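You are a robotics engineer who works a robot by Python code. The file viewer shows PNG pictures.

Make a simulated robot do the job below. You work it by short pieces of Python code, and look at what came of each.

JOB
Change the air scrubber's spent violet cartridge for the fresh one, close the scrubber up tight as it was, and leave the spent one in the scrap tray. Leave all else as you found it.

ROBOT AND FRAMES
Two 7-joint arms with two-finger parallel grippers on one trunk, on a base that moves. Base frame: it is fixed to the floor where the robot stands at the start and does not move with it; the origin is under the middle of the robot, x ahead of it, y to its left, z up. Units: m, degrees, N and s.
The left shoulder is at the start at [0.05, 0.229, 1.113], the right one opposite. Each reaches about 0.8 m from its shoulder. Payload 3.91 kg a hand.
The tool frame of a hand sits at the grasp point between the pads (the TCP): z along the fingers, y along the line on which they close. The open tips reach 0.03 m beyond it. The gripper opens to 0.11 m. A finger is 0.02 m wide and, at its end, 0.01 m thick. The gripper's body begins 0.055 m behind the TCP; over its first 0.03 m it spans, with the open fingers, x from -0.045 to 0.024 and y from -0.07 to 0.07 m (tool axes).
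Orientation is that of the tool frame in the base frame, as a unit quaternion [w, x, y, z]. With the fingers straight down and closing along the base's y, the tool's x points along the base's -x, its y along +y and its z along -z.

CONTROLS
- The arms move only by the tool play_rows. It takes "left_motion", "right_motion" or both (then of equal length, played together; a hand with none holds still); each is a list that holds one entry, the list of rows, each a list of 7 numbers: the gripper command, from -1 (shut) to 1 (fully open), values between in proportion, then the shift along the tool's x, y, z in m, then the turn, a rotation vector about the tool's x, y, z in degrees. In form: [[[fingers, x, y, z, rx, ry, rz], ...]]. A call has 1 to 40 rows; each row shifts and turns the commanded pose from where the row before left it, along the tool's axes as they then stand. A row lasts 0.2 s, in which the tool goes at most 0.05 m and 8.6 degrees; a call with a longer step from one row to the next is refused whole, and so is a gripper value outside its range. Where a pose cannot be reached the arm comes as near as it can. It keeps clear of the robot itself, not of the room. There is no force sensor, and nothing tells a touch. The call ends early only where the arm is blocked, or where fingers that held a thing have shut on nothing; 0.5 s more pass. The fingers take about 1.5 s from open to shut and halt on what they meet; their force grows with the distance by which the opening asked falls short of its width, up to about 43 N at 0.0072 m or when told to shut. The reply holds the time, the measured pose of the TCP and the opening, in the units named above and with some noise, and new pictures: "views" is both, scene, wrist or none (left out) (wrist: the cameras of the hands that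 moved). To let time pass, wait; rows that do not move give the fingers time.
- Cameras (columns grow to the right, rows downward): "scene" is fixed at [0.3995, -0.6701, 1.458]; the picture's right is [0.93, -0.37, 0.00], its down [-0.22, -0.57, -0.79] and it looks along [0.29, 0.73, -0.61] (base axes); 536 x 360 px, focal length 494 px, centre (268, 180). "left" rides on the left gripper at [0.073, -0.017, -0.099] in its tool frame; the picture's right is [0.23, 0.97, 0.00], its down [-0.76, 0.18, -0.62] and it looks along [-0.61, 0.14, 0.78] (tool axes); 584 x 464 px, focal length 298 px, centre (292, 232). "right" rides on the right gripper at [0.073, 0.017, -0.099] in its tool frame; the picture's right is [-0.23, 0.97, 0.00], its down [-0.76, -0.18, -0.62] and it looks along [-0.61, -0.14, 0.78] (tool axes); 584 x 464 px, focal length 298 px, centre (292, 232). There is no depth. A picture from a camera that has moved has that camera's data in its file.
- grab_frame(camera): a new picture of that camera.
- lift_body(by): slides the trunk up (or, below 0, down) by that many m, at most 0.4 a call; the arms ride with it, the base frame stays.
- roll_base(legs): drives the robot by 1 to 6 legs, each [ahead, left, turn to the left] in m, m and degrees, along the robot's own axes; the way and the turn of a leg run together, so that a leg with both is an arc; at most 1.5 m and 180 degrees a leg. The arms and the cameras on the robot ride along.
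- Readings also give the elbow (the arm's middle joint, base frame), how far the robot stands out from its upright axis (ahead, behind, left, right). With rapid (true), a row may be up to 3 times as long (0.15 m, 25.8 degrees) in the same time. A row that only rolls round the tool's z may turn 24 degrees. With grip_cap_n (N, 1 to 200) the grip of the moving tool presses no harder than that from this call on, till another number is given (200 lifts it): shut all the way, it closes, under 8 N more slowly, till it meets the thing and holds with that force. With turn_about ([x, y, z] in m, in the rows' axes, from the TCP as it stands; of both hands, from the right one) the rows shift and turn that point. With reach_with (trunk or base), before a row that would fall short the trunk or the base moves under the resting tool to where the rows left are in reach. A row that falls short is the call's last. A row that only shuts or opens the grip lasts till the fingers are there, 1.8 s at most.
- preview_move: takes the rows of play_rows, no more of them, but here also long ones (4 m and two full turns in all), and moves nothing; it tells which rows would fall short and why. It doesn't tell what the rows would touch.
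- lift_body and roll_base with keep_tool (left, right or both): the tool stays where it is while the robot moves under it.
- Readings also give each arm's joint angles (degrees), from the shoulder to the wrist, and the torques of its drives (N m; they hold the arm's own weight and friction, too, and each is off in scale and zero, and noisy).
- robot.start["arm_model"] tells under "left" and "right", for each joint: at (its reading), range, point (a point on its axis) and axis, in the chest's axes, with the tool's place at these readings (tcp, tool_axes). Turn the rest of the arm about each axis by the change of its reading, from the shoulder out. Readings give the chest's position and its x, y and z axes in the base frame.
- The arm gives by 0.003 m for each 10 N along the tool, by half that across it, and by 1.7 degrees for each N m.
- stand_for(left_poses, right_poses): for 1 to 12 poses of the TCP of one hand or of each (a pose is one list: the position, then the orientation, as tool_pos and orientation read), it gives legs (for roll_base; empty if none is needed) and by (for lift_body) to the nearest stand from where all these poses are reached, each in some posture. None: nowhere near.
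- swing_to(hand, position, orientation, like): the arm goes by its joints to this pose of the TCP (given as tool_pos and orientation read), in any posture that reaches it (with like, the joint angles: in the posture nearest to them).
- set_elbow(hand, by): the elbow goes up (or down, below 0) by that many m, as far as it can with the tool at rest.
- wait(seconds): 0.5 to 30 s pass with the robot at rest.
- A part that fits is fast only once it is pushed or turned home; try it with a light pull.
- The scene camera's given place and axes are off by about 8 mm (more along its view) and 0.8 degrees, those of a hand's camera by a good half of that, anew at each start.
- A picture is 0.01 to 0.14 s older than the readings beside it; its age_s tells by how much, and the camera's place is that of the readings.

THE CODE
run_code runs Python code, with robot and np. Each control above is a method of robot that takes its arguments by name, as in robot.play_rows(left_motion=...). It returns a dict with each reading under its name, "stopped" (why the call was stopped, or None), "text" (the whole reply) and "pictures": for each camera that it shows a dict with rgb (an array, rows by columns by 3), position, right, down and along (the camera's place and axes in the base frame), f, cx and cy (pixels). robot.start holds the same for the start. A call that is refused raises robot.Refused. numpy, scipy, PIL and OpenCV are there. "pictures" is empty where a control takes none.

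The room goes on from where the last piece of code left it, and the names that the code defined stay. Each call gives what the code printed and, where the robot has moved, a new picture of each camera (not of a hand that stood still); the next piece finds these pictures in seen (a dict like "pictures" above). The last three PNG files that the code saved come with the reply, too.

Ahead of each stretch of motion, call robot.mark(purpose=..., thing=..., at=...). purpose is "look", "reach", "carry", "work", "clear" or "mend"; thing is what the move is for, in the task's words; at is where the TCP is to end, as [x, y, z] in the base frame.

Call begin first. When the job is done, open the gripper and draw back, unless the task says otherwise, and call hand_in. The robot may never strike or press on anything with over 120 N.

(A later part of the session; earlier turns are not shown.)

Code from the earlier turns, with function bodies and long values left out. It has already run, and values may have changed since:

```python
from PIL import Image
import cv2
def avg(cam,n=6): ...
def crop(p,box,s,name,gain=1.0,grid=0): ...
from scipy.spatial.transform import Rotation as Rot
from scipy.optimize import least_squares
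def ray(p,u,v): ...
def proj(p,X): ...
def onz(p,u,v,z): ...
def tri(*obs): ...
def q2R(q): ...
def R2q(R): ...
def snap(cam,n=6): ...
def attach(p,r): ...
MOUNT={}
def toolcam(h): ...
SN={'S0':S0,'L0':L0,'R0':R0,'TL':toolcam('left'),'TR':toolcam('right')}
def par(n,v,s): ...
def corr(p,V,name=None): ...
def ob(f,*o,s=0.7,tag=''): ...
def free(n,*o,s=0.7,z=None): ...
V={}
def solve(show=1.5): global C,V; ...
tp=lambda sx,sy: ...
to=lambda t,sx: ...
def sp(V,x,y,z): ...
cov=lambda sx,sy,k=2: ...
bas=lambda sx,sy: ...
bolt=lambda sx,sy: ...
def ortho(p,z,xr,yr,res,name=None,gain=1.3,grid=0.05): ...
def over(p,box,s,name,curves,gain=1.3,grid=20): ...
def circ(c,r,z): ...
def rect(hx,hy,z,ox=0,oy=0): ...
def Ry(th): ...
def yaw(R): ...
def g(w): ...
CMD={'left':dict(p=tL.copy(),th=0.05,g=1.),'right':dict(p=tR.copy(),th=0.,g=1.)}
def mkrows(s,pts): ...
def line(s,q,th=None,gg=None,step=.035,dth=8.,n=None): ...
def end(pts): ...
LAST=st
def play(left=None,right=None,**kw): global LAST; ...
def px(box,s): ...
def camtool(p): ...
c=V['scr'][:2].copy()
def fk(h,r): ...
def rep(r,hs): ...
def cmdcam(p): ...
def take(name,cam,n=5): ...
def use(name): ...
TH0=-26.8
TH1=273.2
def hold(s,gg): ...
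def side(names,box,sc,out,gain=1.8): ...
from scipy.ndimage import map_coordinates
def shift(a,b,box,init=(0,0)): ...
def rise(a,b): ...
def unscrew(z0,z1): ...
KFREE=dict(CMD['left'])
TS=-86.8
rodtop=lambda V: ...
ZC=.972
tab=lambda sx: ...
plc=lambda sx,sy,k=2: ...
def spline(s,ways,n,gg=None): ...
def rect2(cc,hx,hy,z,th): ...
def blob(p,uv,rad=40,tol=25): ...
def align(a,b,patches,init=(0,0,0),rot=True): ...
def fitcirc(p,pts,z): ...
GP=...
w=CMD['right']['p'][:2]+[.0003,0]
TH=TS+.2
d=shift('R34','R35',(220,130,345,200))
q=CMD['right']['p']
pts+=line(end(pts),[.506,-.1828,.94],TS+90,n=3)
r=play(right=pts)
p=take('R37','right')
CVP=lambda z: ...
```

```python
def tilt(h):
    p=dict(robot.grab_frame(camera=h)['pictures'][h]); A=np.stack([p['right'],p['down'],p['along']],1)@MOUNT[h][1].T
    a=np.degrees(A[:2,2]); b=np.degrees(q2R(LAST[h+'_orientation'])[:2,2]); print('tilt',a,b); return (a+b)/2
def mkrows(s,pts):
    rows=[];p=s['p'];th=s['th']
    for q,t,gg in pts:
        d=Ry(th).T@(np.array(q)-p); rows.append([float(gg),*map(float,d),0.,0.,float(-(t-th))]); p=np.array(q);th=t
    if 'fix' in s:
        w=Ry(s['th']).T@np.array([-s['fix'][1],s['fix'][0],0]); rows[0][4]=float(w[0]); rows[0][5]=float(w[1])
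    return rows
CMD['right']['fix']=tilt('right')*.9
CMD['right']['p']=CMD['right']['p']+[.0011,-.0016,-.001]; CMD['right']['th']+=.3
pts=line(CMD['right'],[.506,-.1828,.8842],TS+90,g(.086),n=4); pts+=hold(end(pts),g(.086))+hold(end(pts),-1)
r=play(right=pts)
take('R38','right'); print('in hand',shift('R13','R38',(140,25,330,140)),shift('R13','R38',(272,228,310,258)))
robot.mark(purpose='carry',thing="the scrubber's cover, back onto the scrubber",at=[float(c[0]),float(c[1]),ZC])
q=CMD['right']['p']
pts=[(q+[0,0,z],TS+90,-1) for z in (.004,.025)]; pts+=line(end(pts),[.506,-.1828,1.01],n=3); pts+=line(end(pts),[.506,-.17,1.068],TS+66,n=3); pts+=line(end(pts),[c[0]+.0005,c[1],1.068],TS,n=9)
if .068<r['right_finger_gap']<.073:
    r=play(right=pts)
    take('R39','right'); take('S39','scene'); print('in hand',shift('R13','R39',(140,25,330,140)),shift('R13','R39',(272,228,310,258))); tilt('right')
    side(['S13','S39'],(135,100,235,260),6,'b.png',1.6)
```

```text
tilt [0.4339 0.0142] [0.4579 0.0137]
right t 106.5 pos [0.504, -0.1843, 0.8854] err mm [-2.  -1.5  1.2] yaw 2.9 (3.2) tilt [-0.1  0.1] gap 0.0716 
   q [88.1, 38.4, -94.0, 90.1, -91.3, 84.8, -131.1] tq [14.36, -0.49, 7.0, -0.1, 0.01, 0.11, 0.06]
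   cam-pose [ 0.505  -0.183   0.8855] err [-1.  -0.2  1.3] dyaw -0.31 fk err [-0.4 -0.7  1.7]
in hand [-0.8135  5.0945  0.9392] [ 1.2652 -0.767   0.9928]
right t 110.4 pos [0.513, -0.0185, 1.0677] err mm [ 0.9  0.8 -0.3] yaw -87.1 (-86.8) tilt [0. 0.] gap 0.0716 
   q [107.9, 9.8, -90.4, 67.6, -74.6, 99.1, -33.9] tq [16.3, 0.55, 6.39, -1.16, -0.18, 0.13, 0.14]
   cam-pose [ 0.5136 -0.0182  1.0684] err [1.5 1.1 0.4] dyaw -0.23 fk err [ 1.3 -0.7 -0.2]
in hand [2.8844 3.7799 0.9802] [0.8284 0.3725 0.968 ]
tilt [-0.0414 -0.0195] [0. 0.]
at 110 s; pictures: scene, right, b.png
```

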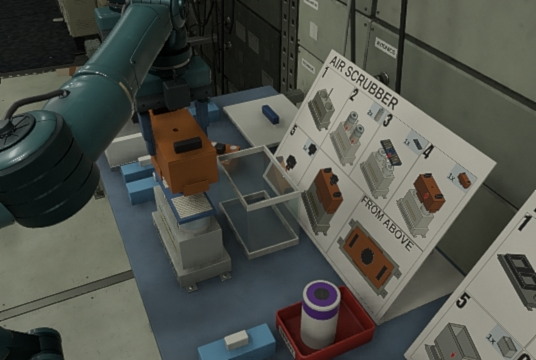

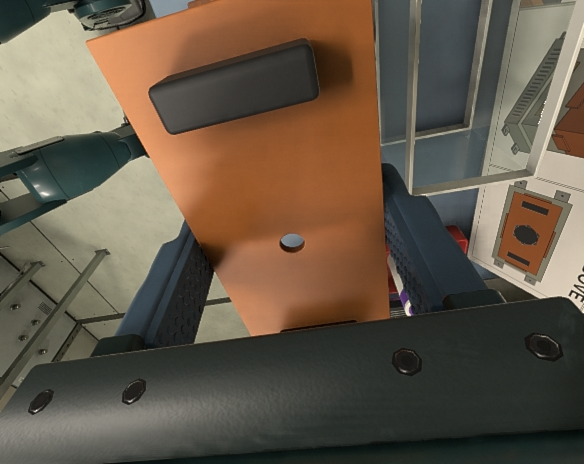

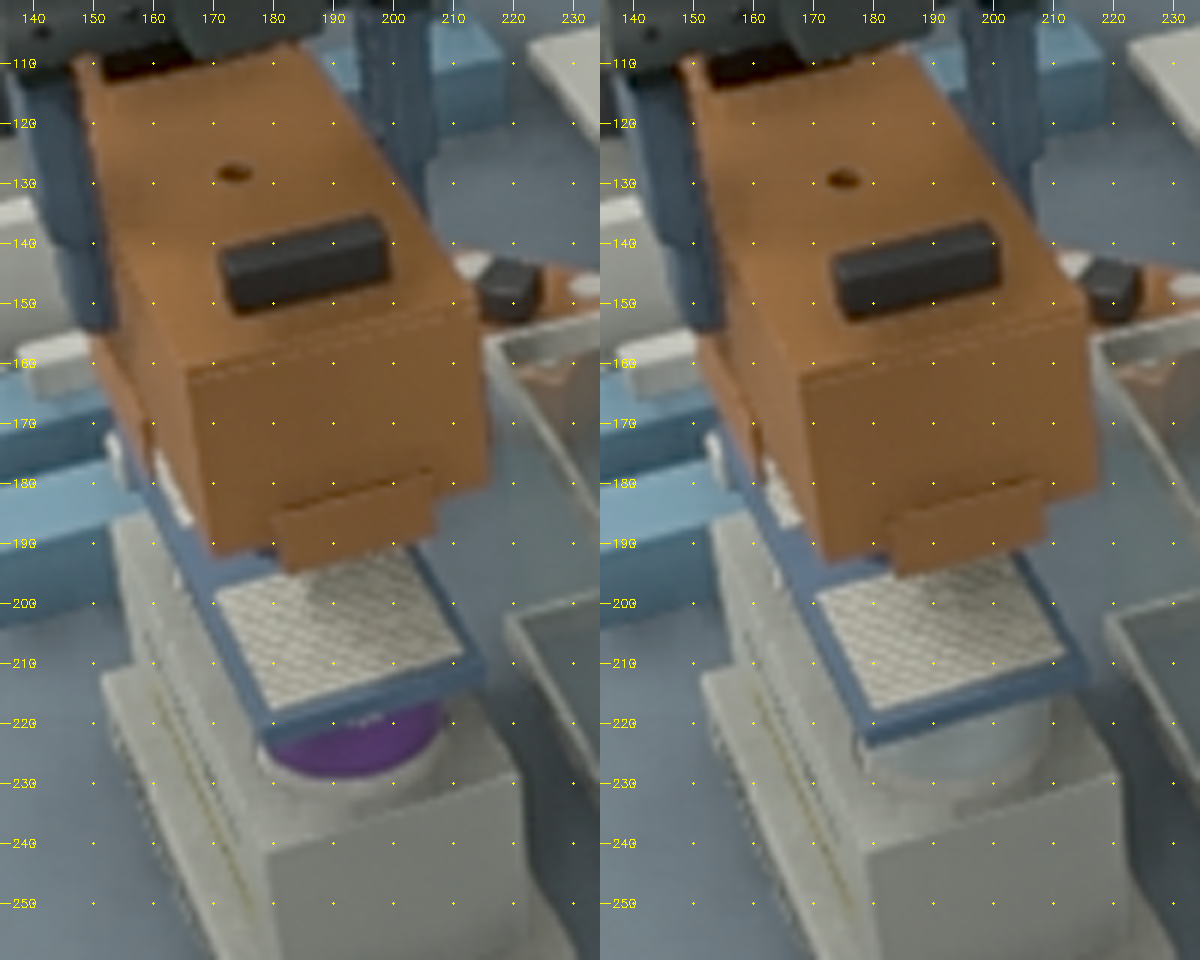

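```python
def edges(p,segs,T=None,w=4.):
    # find sub-pixel edge points along model segments
    I=cv2.GaussianBlur(p['rgb'].astype(np.float32),(0,0),.6); out=[]
    for A,B in segs:
        A=np.array(A);B=np.array(B)
        for t in np.linspace(0,1,12):
            X=A+(B-A)*t; X2=X+(B-A)*.01
            u=proj(p,T(X) if T else X); d=proj(p,T(X2) if T else X2)-u; d/=np.linalg.norm(d); n=np.array([-d[1],d[0]])
            s=np.arange(-w,w+.01,.2); Q=u+s[:,None]*n
            if Q.min()<1 or Q[:,0].max()>I.shape[1]-2: continue
            v=np.stack([map_coordinates(I[...,k],[Q[:,1],Q[:,0]],order=1) for k in range(3)],1); gr=np.linalg.norm(np.gradient(v,axis=0),axis=1)
            i=gr.argmax(); m=(np.abs(s-s[i])<1.7)*np.clip(gr-.3*gr[i],0,None); out.append((X,u+n*(m@s/m.sum()),n))
    return out
def covsegs(cam):
    hx,hy=.036,.0782; P=lambda x,y,z:np.array([x,y,z])
    if cam=='right': return [(P(-hx,.072,0),P(-hx,.01,0)),(P(-hx,0,0),P(-hx,-.055,0)),(P(hx,.06,0),P(hx,.01,0)),(P(hx,0,0),P(hx,-.05,0)),(P(-.033,hy,0),P(-.015,hy,0))]
    return [(P(hx,.07,0),P(hx,-.05,0)),(P(hx,-hy,-.012),P(hx,-hy,-.05)),(P(-hx,-hy,-.008),P(-hx,-hy,-.05)),(P(-.016,-.0808,-.065),P(.016,-.0808,-.065)),(P(-.033,-hy,-.0555),P(-.024,-hy,-.0555)),(P(.033,-hy,-.0555),P(.024,-hy,-.0555))]
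def covpose(rn,sn,z,hole,shole):
    x=np.array([0,0,0,0,0,0.])
    mk=lambda x:(lambda X:np.array([c[0],c[1],z])+x[:3]*1e-3+Rot.from_rotvec(np.radians(x[3:])).apply(Rot.from_euler('z',3.2,degrees=True).apply(X)))
    for w in (7,4,3):
        E=[(C[rn],edges(C[rn],covsegs('right'),mk(x),w+2)),(C[sn],edges(C[sn],covsegs('scene'),mk(x),w*.5+.5))]
        def res(x):
            T=mk(x); return np.concatenate([[(proj(p,T(X))-u)@n for X,u,n in e] for p,e in E]+[4*(proj(C[rn],T(np.zeros(3)))-hole),4*(proj(C[sn],T(np.zeros(3)))-shole)])
        o=least_squares(res,x,loss='soft_l1',f_scale=.5); x=o.x
    return x.round(2),round(o.cost,1)
h0=np.array([291,242.3]); s0=np.array([173.6,128.3])
print('13',covpose('R13','S13',.973+.098,h0,s0))
ds=shift('S13','S39',(167,123,181,134),(1,1)); dh=shift('R13','R39',(272,228,310,258)); print(ds,dh)
print('39',covpose('R39','S39',.973+.096,h0+dh[:2],s0+ds[:2]))
GP2=[((440,105,475,136),.828),((408,170,425,196),.9447),((410,10,440,100),.9447)]
print('hand 13->39',align('R13','R39',GP2)); print('hand 13->11',align('R13','R11',GP2)); print('hand 13->12',align('R13','R12',GP2))
print('cover 13->39',align('R13','R39',CVP(.973+.098)+[((368,10,392,160),.973+.098)],init=(0,0,2)))
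print('scene 12->13 rib',shift('S12','S13',(178,186,208,207),(-8,-53)),proj(C['S0'],sp(V,0,-.0595,.98+.098))-proj(C['S0'],sp(V,0,-.0595,.98)))
side(['R13','R39'],(265,220,320,265),10,'a.png',1.2)
```

```text
13 (array([-0.22, -0.46, -0.04,  0.11,  0.52, -0.21]), np.float64(18.6))
[1.405  1.0834 1.0034] [0.8284 0.3725 0.968 ]
39 (array([ 0.36, -1.08, -0.53, -0.37, -0.09,  0.36]), np.float64(40.4))
hand 13->39 (array([-2.75,  8.71, 13.17, -0.23]), np.float64(142.8))
hand 13->11 (array([ 1.72, -1.51, -0.5 ,  0.3 ]), np.float64(155.5))
hand 13->12 (array([-30.07,  32.55,  50.66,  -0.19]), np.float64(267.2))
cover 13->39 (array([-0.52,  1.2 ,  3.17, -0.27]), np.float64(100.2))
scene 12->13 rib [ -8.4483 -52.6796   1.0323] [ -6.2387 -53.157 ]
at 110 s; pictures: a.png
```

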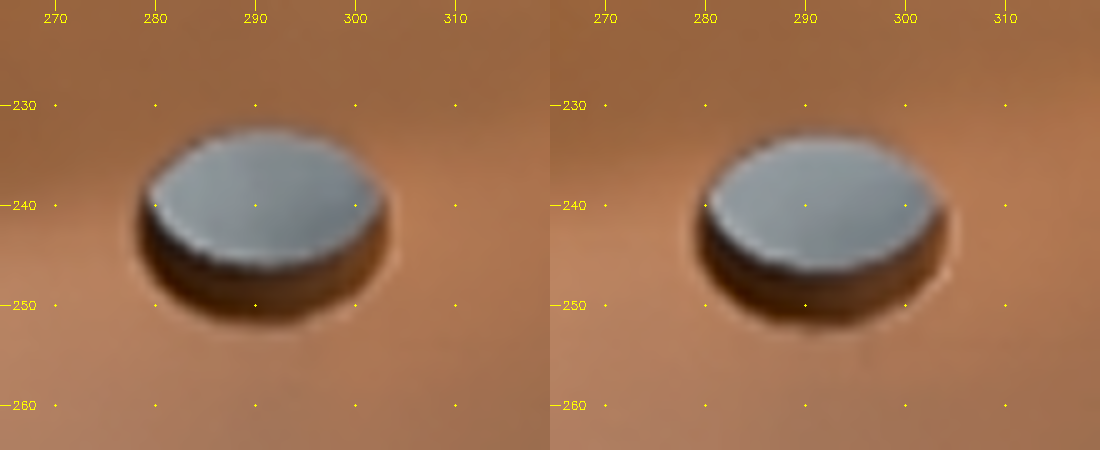

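```python
w=CMD['right']['p'][:2]+[-.0005,0]; TH=TS-.1
pts=line(CMD['right'],np.r_[w,1.02],TH,n=3); pts+=line(end(pts),np.r_[w,ZC+.023],n=4)
r=play(right=pts)
take('R40','right'); take('S40','scene'); take('L40','left'); print('in hand',shift('R39','R40',(140,25,330,140))); tilt('right')
GP3=[((400,165,430,192),.828),((495,155,535,180),.828),((452,255,500,295),.9447),((470,30,535,130),.9447),((400,10,425,100),.828),((70,255,105,280),0.)]
print('hand 12->40',align('R12','R40',GP3))
print('hand 12->16',align('R12','R16',GP3))
for bx,X in (((178,186,208,207),sp(V,0,-.0595,.98)),((184,226,216,238),sp(V,0,-.08,.925))):
    print('scene',shift('S12','S40',bx,(-1.5,-11)),proj(C['S0'],X+[0,0,.022])-proj(C['S0'],X))
side(['S12','S40'],(140,140,235,260),7,'b.png',1.6); side(['L10','L40'],(205,225,310,310),6,'a.png',1.3)
```

```text
right t 112.2 pos [0.5118, -0.0191, 0.9949] err mm [ 0.2  0.2 -0.1] yaw -86.9 (-86.9) tilt [-0.1 -0.1] gap 0.0716 
   q [101.8, 11.7, -94.6, 73.3, -78.4, 91.4, -31.9] tq [16.37, 0.49, 7.15, -0.94, -0.15, -0.08, 0.16]
   cam-pose [ 0.5133 -0.0189  0.9938] err [ 1.7  0.4 -1.2] dyaw -0.01 fk err [ 0.4 -0.   0.1]
in hand [-0.0041  0.0255  1.0457]
tilt [-0.0573 -0.0589] [-0.0788 -0.0832]
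hand 12->40 (array([1.07, 0.4 , 1.21, 0.08]), np.float64(223.5))
hand 12->16 (array([ 0.56, -0.9 ,  0.74,  0.01]), np.float64(347.3))
scene [ -0.5519 -12.0459   1.0258] [ -1.3141 -11.1973]
scene [  0.2755 -11.4603   1.0095] [ -1.1557 -10.3263]
at 112 s; pictures: scene, right, b.png, a.png
```

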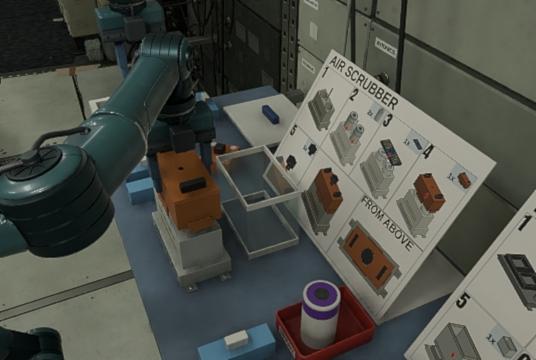

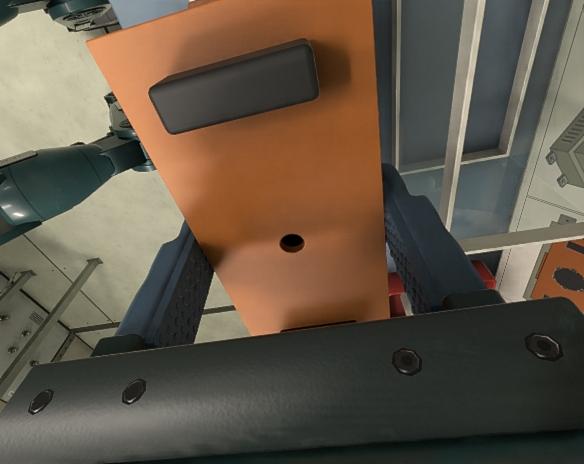

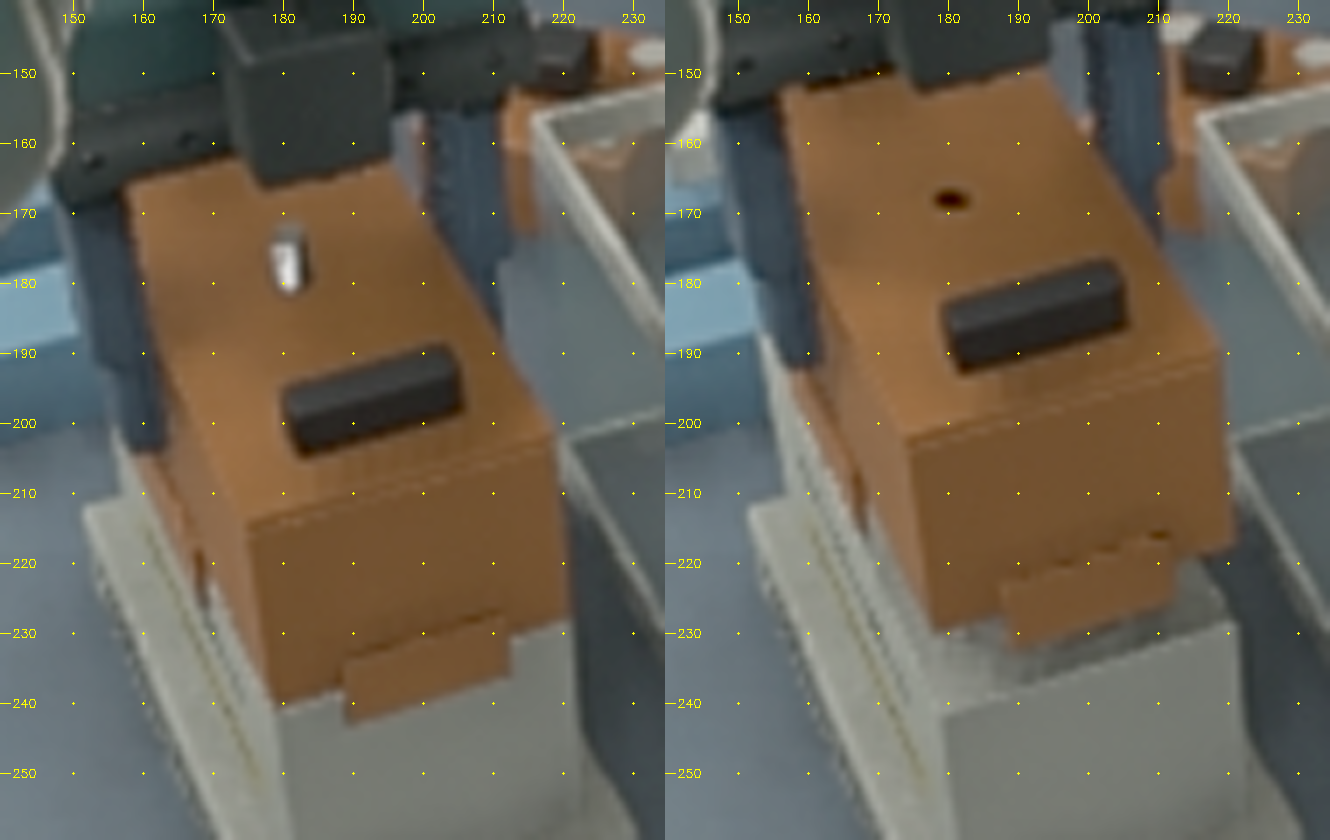

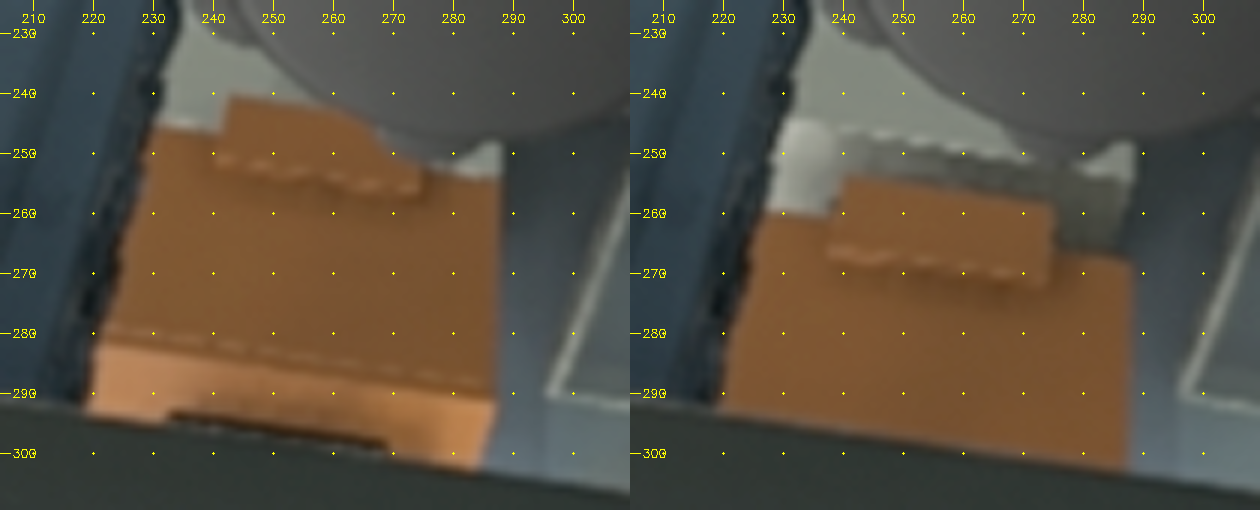

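```python
def rigid(pairs,cen,init):
    # pairs: (a,b,box,plane point,plane normal); solves the rigid move of the thing from a to b
    x=np.array(init,float)
    for sg in (1.5,.7):
        D=[]
        for a,b,(x0,y0,x1,y1),P0,N in pairs:
            A,B=C[a],C[b]; Ia=cv2.GaussianBlur(A['rgb'].astype(np.float32),(0,0),sg); Ib=cv2.GaussianBlur(B['rgb'].astype(np.float32),(0,0),sg)
            Ia=Ia[...,0]-Ia[...,2]; Ib=Ib[...,0]-Ib[...,2]
            Y,X=np.mgrid[y0:y1,x0:x1]; d=A['along']+A['right']*((X+.5-A['cx'])/A['f'])[...,None]+A['down']*((Y+.5-A['cy'])/A['f'])[...,None]
            W=A['position']+d*(((P0-A['position'])@N)/(d@N))[...,None]; v=Ia[y0:y1,x0:x1].ravel(); D.append((B,Ib,W.reshape(-1,3),(v-v.mean())/v.std()))
        def res(t):
            o=[];Q=Rot.from_rotvec(np.radians(t[3:]))
            for B,Ib,W,v in D:
                uv=proj(B,Q.apply(W-cen)+cen+t[:3]*1e-3); w=map_coordinates(Ib,[uv[:,1],uv[:,0]],order=1,mode='nearest').astype(float); o.append(((w-w.mean())/w.std()-v)/np.sqrt(len(v))*30)
            return np.concatenate(o+[t[3:]*.2])
        jac=lambda t:np.stack([(res(t+e*.05)-res(t-e*.05))/.1 for e in np.eye(6)],1)
        o=least_squares(res,x,jac,loss='soft_l1',f_scale=.3); x=o.x
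    return x.round(2),round(o.cost,1)
ez=np.array([0,0,1.]); ey=np.array([-.055,1,0]); ex=np.array([1,.055,0])
def covmove(sn,ln,z):
    return rigid([('S12',sn,(177,186,209,208),sp(V,0,-.0595,.981),(ez-ey)),('S12',sn,(175,233,196,246),sp(V,0,-.079,.92),ey),('S12',sn,(205,223,224,239),sp(V,0,-.079,.92),ey),('S12',sn,(213,190,224,222),sp(V,0.036,-.078,.92),ex),
      ('L10',ln,(233,238,252,249),sp(V,0,.079,.92),ey),('L10',ln,(276,251,292,280),sp(V,0,.078,.92),ey)],sp(V,0,0,.94),[0,0,z,0,0,0])
print(covmove('S40','L40',22))
print('S10->S12 check',shift('S10','S12',(177,186,209,208)),shift('S10','S12',(175,223,224,246)))
print('left cam drift',shift('L10','L40',(292,250,320,296)))
print('hole',proj(C['S0'],sp(V,0,0,.973+.023)),blob(SN['S40'],(180,168),tol=45),'rod top',proj(C['S0'],sp(V,0,0,V['rod'][0])))
print('in-hand',rigid([('R13','R39',b,sp(V,0,0,z),ez) for b,z in CVP(.973+.098)+[((368,10,392,160),.973+.098),((210,270,250,325),.973+.098)]],sp(V,0,0,.94+.098),[0,0,-2,0,0,0]))
```

```text
(array([ 1.  , -0.81, 22.72, -0.71,  0.43,  0.22]), np.float64(19.9))
S10->S12 check [ 0.2655 -0.3223  1.2723] [ 0.0533 -0.0265  0.9964]
left cam drift [0.1878 0.5082 1.0291]
hole [180.261  168.3175] (np.float64(180.35294117647058), np.float64(168.05882352941177), np.float64(2.326213245840639)) rod top [180.8889 173.097 ]
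in-hand (array([ 0.53, -1.29, -3.06, -0.22,  0.15,  0.45]), np.float64(9.0))
at 112 s; pictures: none, as the robot has not moved
```

```python
w=CMD['right']['p'][:2]+[-.0008,.0006]; TH=CMD['right']['th']-.35
pts=[(np.r_[w,ZC+z],TH,-1) for z in (.021,.018,.015,.012,.009,.006,.002,-.001)]
r=play(right=pts)
take('R41','right'); take('S41','scene'); take('L41','left'); print('in hand',shift('R39','R41',(140,25,330,140))); print(covmove('S41','L41',0))
side(['S12','S41'],(140,140,235,260),7,'b.png',1.6); side(['L10','L41'],(205,225,310,310),6,'a.png',1.3)
```

```text
right t 114.1 pos [0.512, -0.0184, 0.9725] err mm [1.2 0.3 1.5] yaw -87.4 (-87.2) tilt [0.2 0.1] gap 0.0716 
   q [99.8, 12.0, -95.6, 74.7, -80.0, 89.1, -30.5] tq [14.1, -0.56, 6.51, -0.32, 0.56, 0.24, 0.09]
   cam-pose [ 0.5119 -0.018   0.9709] err [ 1.1  0.7 -0.1] dyaw -0.08 fk err [-0.2  0.8  1.6]
in hand [-0.0499  0.4012  1.0552]
(array([-0.61,  0.51,  0.44,  0.34,  0.04, -0.15]), np.float64(4.9))
at 114 s; pictures: scene, right, b.png, a.png
```

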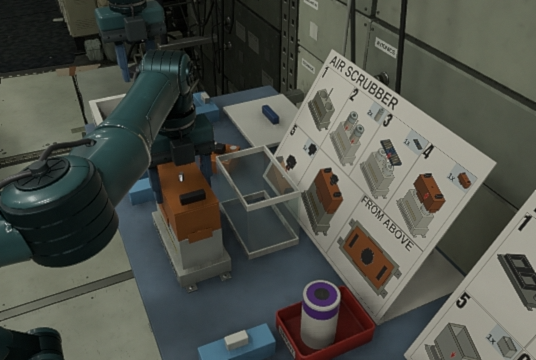

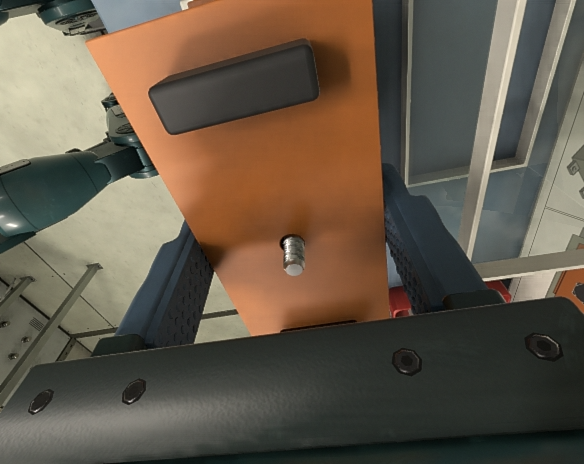

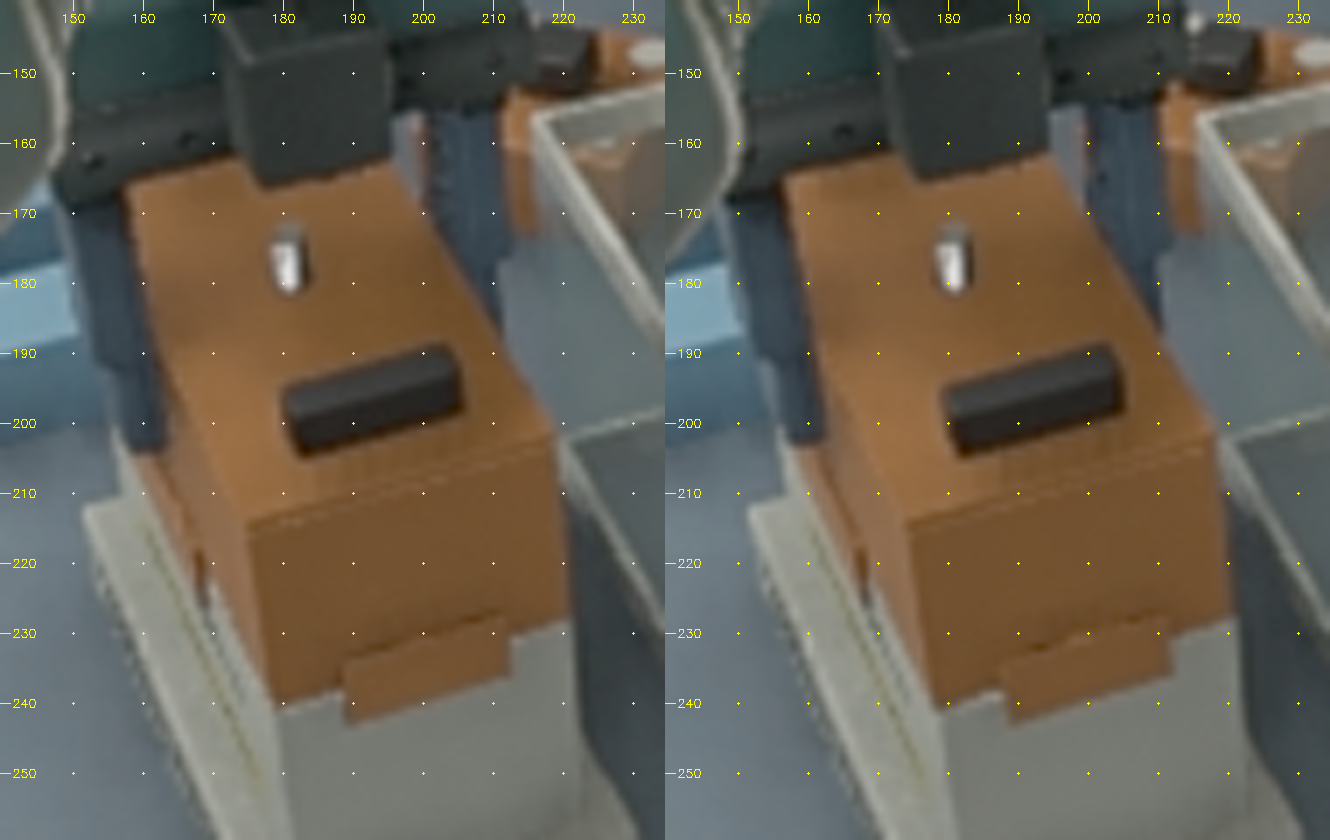

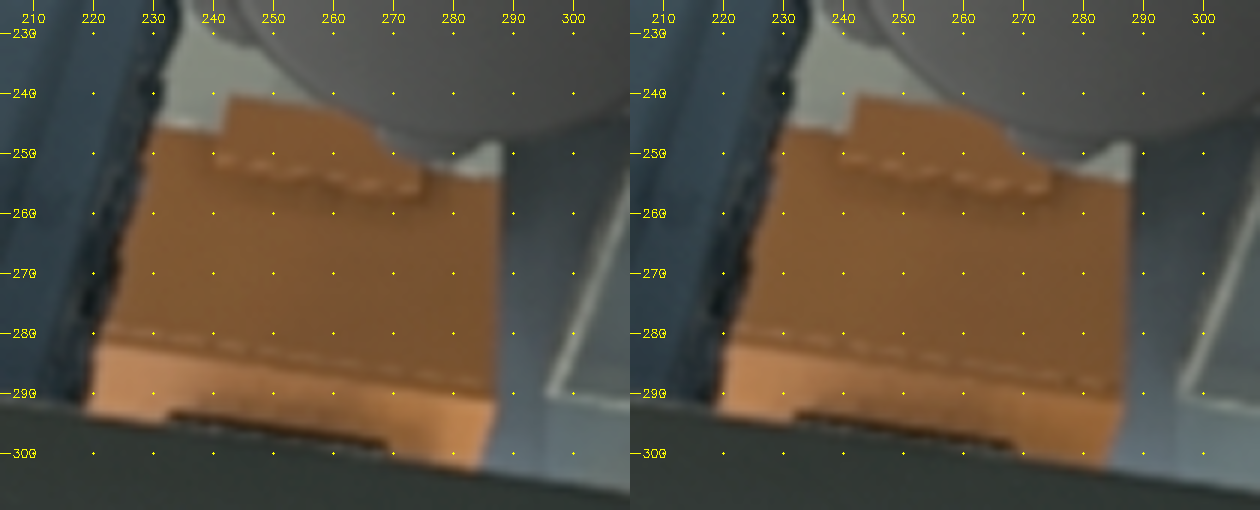

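```python
robot.mark(purpose='clear',thing="the scrubber's cover",at=[.35,-.26,1.08])
q=CMD['right']['p']
pts=hold(CMD['right'],g(.092)); pts+=line(end(pts),[q[0],q[1],1.04],n=2); pts+=line(end(pts),[.35,-.26,1.08],gg=1,step=.04)
r=play(right=pts)
take('S42','scene'); take('L42','left'); print(covmove('S42','L42',0))
robot.mark(purpose='carry',thing="the knob, back onto the stud",at=[float(c[0]),float(c[1]),1.015])
pts=line(CMD['left'],[c[0],c[1]+.015,1.052],step=.04); pts+=line(end(pts),[c[0]+.0005,c[1],1.043],n=1); pts+=line(end(pts),[c[0]+.0005,c[1],1.031],n=2)
r=play(left=pts)
take('S43','scene'); take('L43','left'); print('in hand',shift('L9','L43',(260,155,320,190))); tilt('left')
side(['S9','S43'],(150,135,215,200),10,'b.png',1.8)
ims=[SN[n]['rgb'][:330] for n in ('L9','L43')]; Image.fromarray(np.hstack(ims)).save('a.png')
```

```text
right t 117.2 pos [0.3492, -0.2584, 1.081] err mm [-0.8  1.6  1. ] yaw -87.3 (-87.2) tilt [0. 0.] gap 0.1097 
   q [115.0, 63.5, -86.8, 119.7, -67.0, 106.2, -32.9] tq [9.21, -3.32, 5.71, -2.06, 0.0, 0.11, 0.16]
   cam-pose [ 0.3503 -0.2601  1.0811] err [ 0.3 -0.1  1.1] dyaw -0.10 fk err [ 1.1 -0.8  0.4]
(array([-0.15,  1.61, -0.16,  0.88,  0.01, -0.24]), np.float64(44.2))
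left t 119.4 pos [0.512, -0.0179, 1.0305] err mm [-0.1  1.4 -0.5] yaw -86.9 (273.2) tilt [0. 0.] gap 0.0392 
   q [112.2, 3.4, -105.3, 65.4, -64.1, 87.5, 151.6] tq [16.29, 2.89, 4.4, -2.48, 0.07, 0.07, 0.01]
   cam-pose [ 0.5113 -0.0187  1.0301] err [-0.8  0.6 -0.9] dyaw -0.12 fk err [ 0.   0.3 -1.2]
in hand [-0.0591  0.3311  0.8748]
tilt [-0.0116 -0.0921] [0. 0.]
at 119 s; pictures: scene, right, left, b.png, a.png
```

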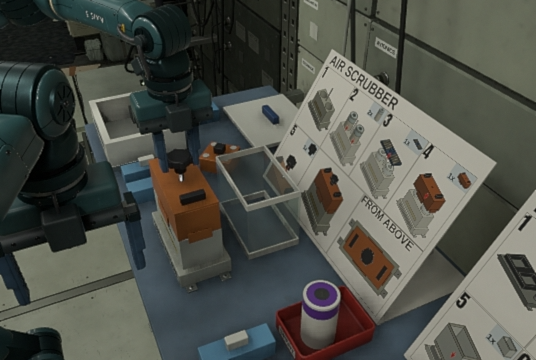

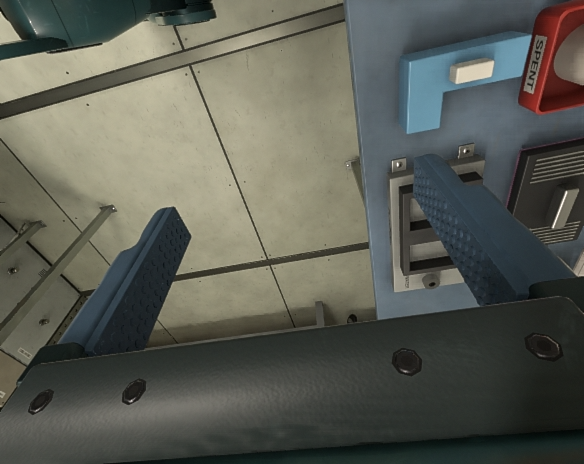

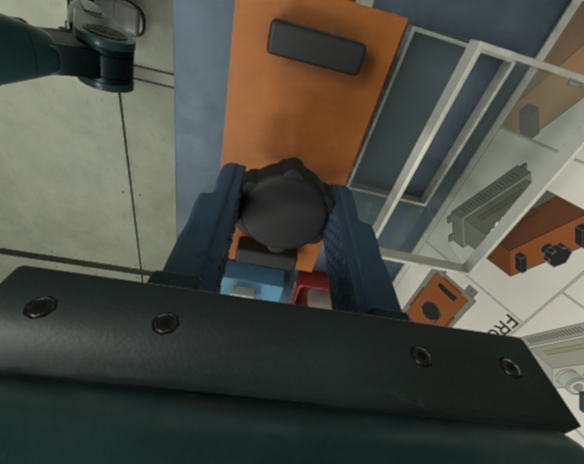

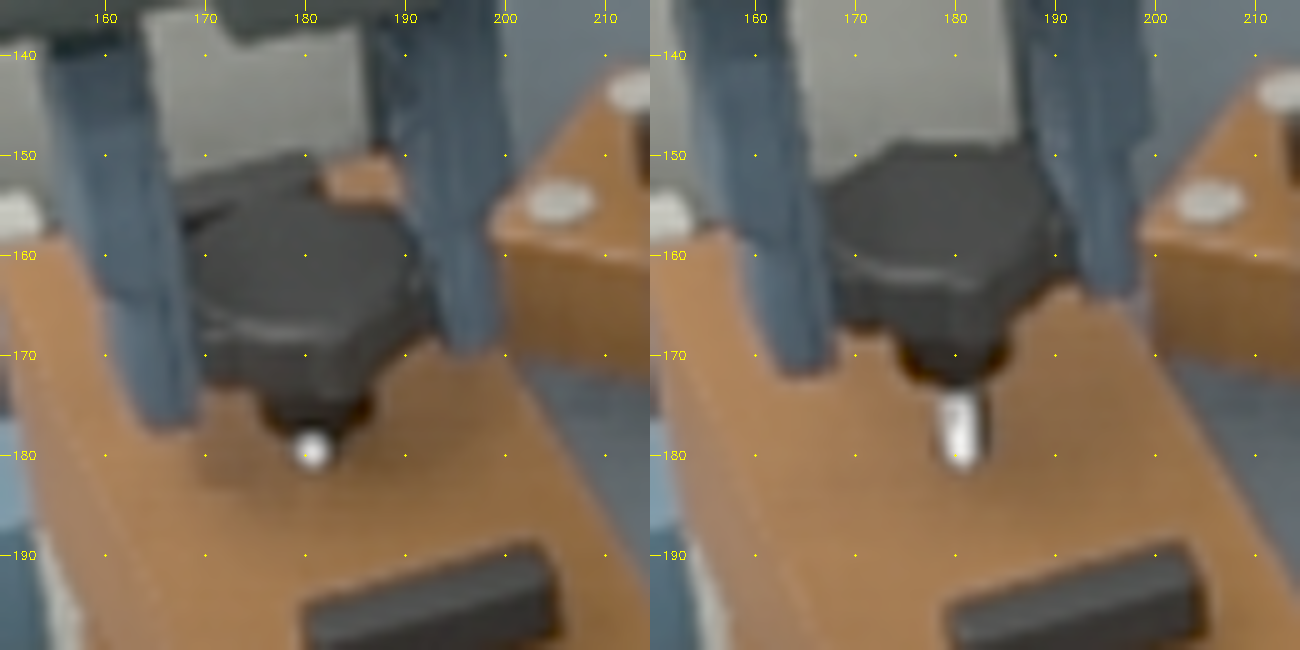

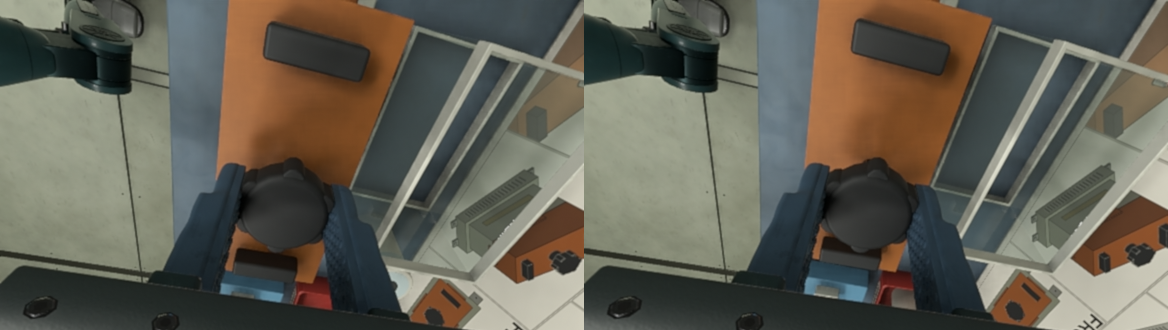

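```python
for bx in ((177,186,209,208),(175,223,224,246),(156,147,186,166),(145,154,156,168)): print('cover',shift('S10','S42',bx))
print('L',shift('L10','L42',(226,238,266,296)),shift('L10','L42',(292,250,320,296)))
SN['L9']['cmd']['left']=dict(KFREE); cmdcam(SN['L9']); C['L9']=corr(SN['L9'],V)
LP=[((470,35,520,65),.9447),((375,235,480,282),.9447),((405,190,432,212),.828),((165,40,185,230),.82)]
print('hand vs world',align('L9','L43',LP))
print('hand vs cover',align('L9','L43',[((258,40,375,86),.986),((395,10,420,30),.973),((215,20,240,150),.973)]))
print('scene',shift('S9','S43',(171,161,190,174),(-1,-6)),shift('S9','S43',(142,124,168,144),(-1,-6)),'exp',proj(C['S0'],[c[0],c[1],1.005+.0112])-proj(C['S0'],[c[0],c[1],1.005]))
print('scene 8->9',shift('S8','S9',(171,164,190,175),(0,-2)))
side(['S10','S42'],(140,140,235,260),7,'b.png',1.6)
```

```text
cover [-0.5067 -0.0967  0.9529]
cover [-0.2437 -0.1103  1.0004]
cover [-0.3312 -0.0344  0.9974]
cover [-0.0674  0.0171  0.9861]
L [ 0.1629 -0.7382  0.964 ] [0.4726 0.1567 0.9538]
hand vs world (array([-1.08, -0.09, -1.33,  0.25]), np.float64(312.1))
hand vs cover (array([-0.42, -0.55, -2.49,  0.93]), np.float64(100.0))
scene [-1.5259 -5.7249  0.9993] [-1.6402 -6.6457  0.9324] exp [-0.7581 -5.7441]
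scene 8->9 [-0.1566 -2.0902  1.0025]
at 119 s; pictures: b.png
```

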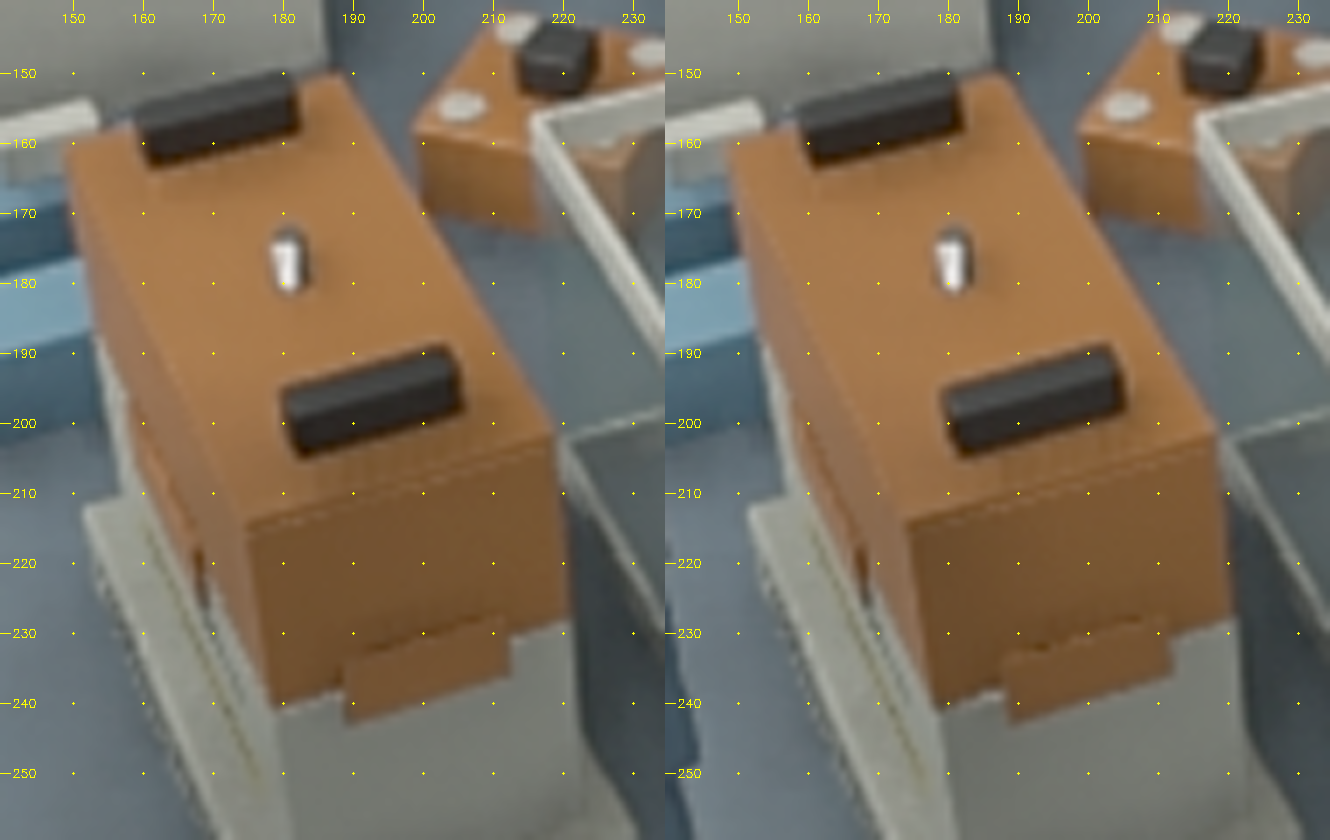

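```python
w=CMD['left']['p'][:2]+[.0008,-.0003]
pts=[(np.r_[w,z],TH1,-1) for z in (1.029,1.026,1.023,1.02,1.017,1.0145)]
r=play(left=pts)
take('S44','scene'); take('L44','left'); print('in hand',shift('L43','L44',(260,155,320,190)))
rise('S8','S44')
side(['S8','S44'],(150,135,215,200),10,'b.png',1.8)
```

```text
left t 120.9 pos [0.5108, -0.0186, 1.0168] err mm [-2.1  1.   2.3] yaw -86.9 (273.2) tilt [0. 0.] gap 0.0392 
   q [111.1, 3.5, -105.9, 66.2, -64.9, 86.0, 152.0] tq [14.93, 1.34, 3.71, -1.95, 0.12, 0.05, -0.02]
   cam-pose [ 0.5111 -0.0189  1.0161] err [-1.8  0.7  1.6] dyaw -0.14 fk err [-0.6 -0.2  2.5]
in hand [ 0.3575 -0.4832  1.1538]
S8 S44 mm: knob 0.98 stem 0.58 hand 1.60
at 121 s; pictures: scene, left, b.png
```

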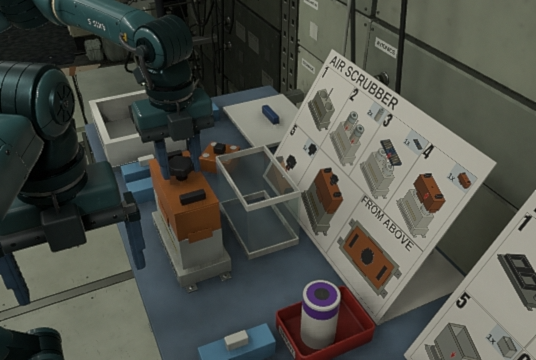

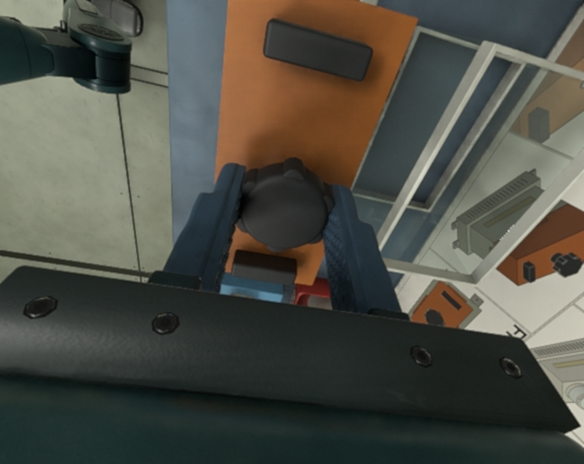

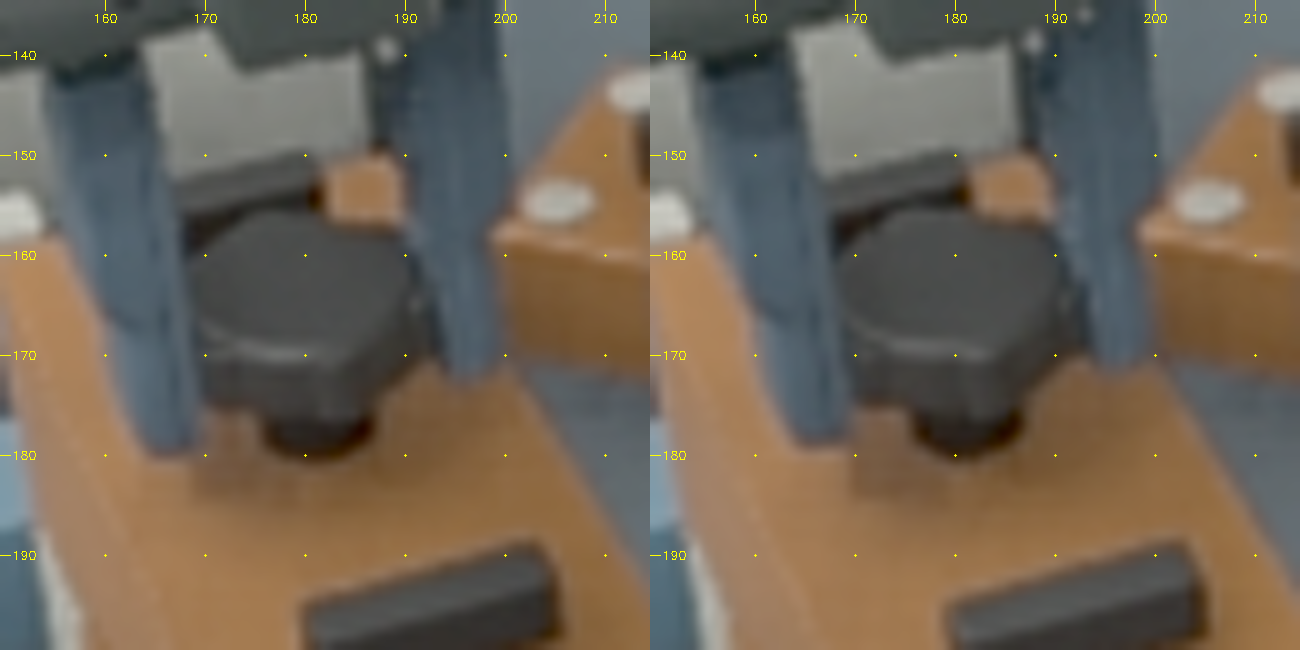

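```python
robot.mark(purpose='work',thing="screw the scrubber's knob tight",at=[float(c[0]),float(c[1]),1.009])
k=np.array([.5119,-.0193])
pts=[(np.r_[k,1.0143],TH1-12,-1)]; pts+=line(end(pts),np.r_[k,1.0135],TH0,n=14)
r=play(left=pts)
take('S45','scene'); take('L45','left'); print('in hand',shift('L44','L45',(260,155,320,190)))
print('hand 2->45',align('L2','L45',[((388,105,435,210),.982),((138,180,185,235),.982),((430,45,452,212),.973)]))
side(['S2','S45'],(150,135,215,200),10,'b.png',1.8)
```

```text
left t 124.3 pos [0.5122, -0.0177, 1.0162] err mm [0.3 1.6 2.7] yaw -26.6 (-26.8) tilt [0.  0.1] gap 0.0392 
   q [99.5, 4.8, -86.8, 66.4, -82.9, 97.4, -144.2] tq [14.39, -0.37, 4.01, 0.28, 0.53, 0.19, -0.05]
   cam-pose [ 0.512  -0.0192  1.0159] err [0.1 0.1 2.4] dyaw 0.19 fk err [ 0.2 -0.7  2.3]
in hand [-0.0101 -0.1081  0.7512]
hand 2->45 (array([ 0.73, -0.82,  2.4 ,  0.84]), np.float64(24.3))
at 124 s; pictures: scene, left, b.png
```

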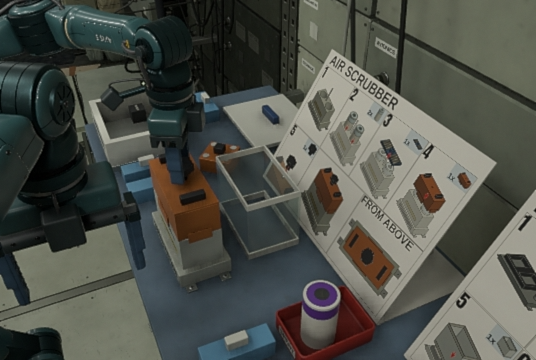

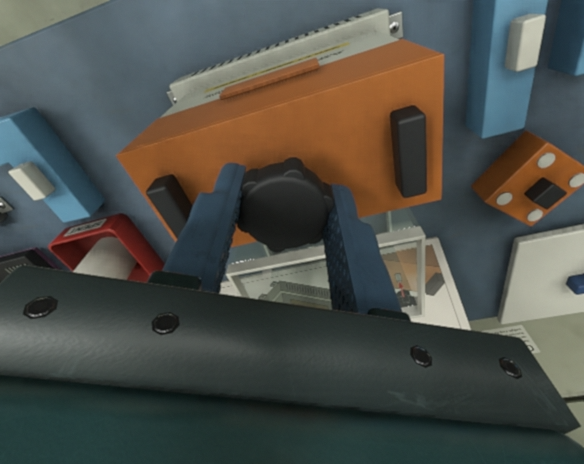

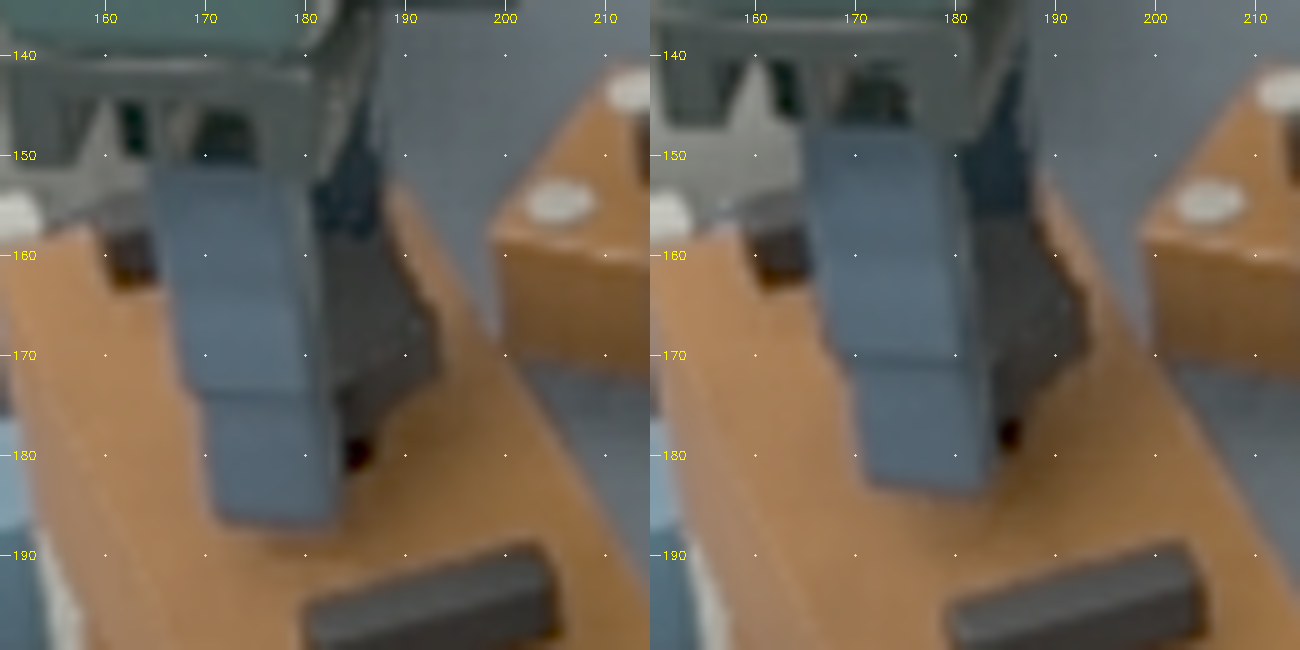

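```python
def kh(n): print('knob height over the tight start: %.2f mm'%(-shift('S2',n,(185,160,197,184),(0,-1))[1]/.5))
kh('S45')
def regrip(z):
    pts=[(np.r_[k,CMD['left']['p'][2]+.0015],CMD['left']['th'],-1)]
    pts+=hold(end(pts),g(.058)); pts+=line(end(pts),np.r_[k,z],TH1,n=13); pts+=hold(end(pts),g(.058))+hold(end(pts),-1)
    return pts
r=play(left=regrip(1.0135))
take('S46','scene'); take('L46','left'); rise('S8','S46'); rise('S44','S46'); print('in hand',shift('L4','L46',(260,155,320,190)))
side(['S44','S46'],(150,135,215,200),10,'b.png',1.8)
```

```text
knob height over the tight start: 3.32 mm
left t 129.0 pos [0.5122, -0.0188, 1.0133] err mm [ 0.3  0.5 -0.2] yaw -86.6 (273.2) tilt [0.3 0. ] gap 0.0392 
   q [110.7, 3.7, -105.5, 66.9, -65.8, 85.7, 152.8] tq [16.71, 0.75, 4.75, -2.03, 0.47, 0.26, -0.05]
   cam-pose [ 0.5117 -0.0193  1.0144] err [-0.2  0.   0.9] dyaw 0.12 fk err [ 0.2 -1.3  0.5]
S8 S46 mm: knob -0.13 stem -0.18 hand -2.29
S44 S46 mm: knob -1.16 stem -0.79 hand -3.90
in hand [ 0.0882 -1.8653  0.968 ]
at 129 s; pictures: scene, left, b.png
```

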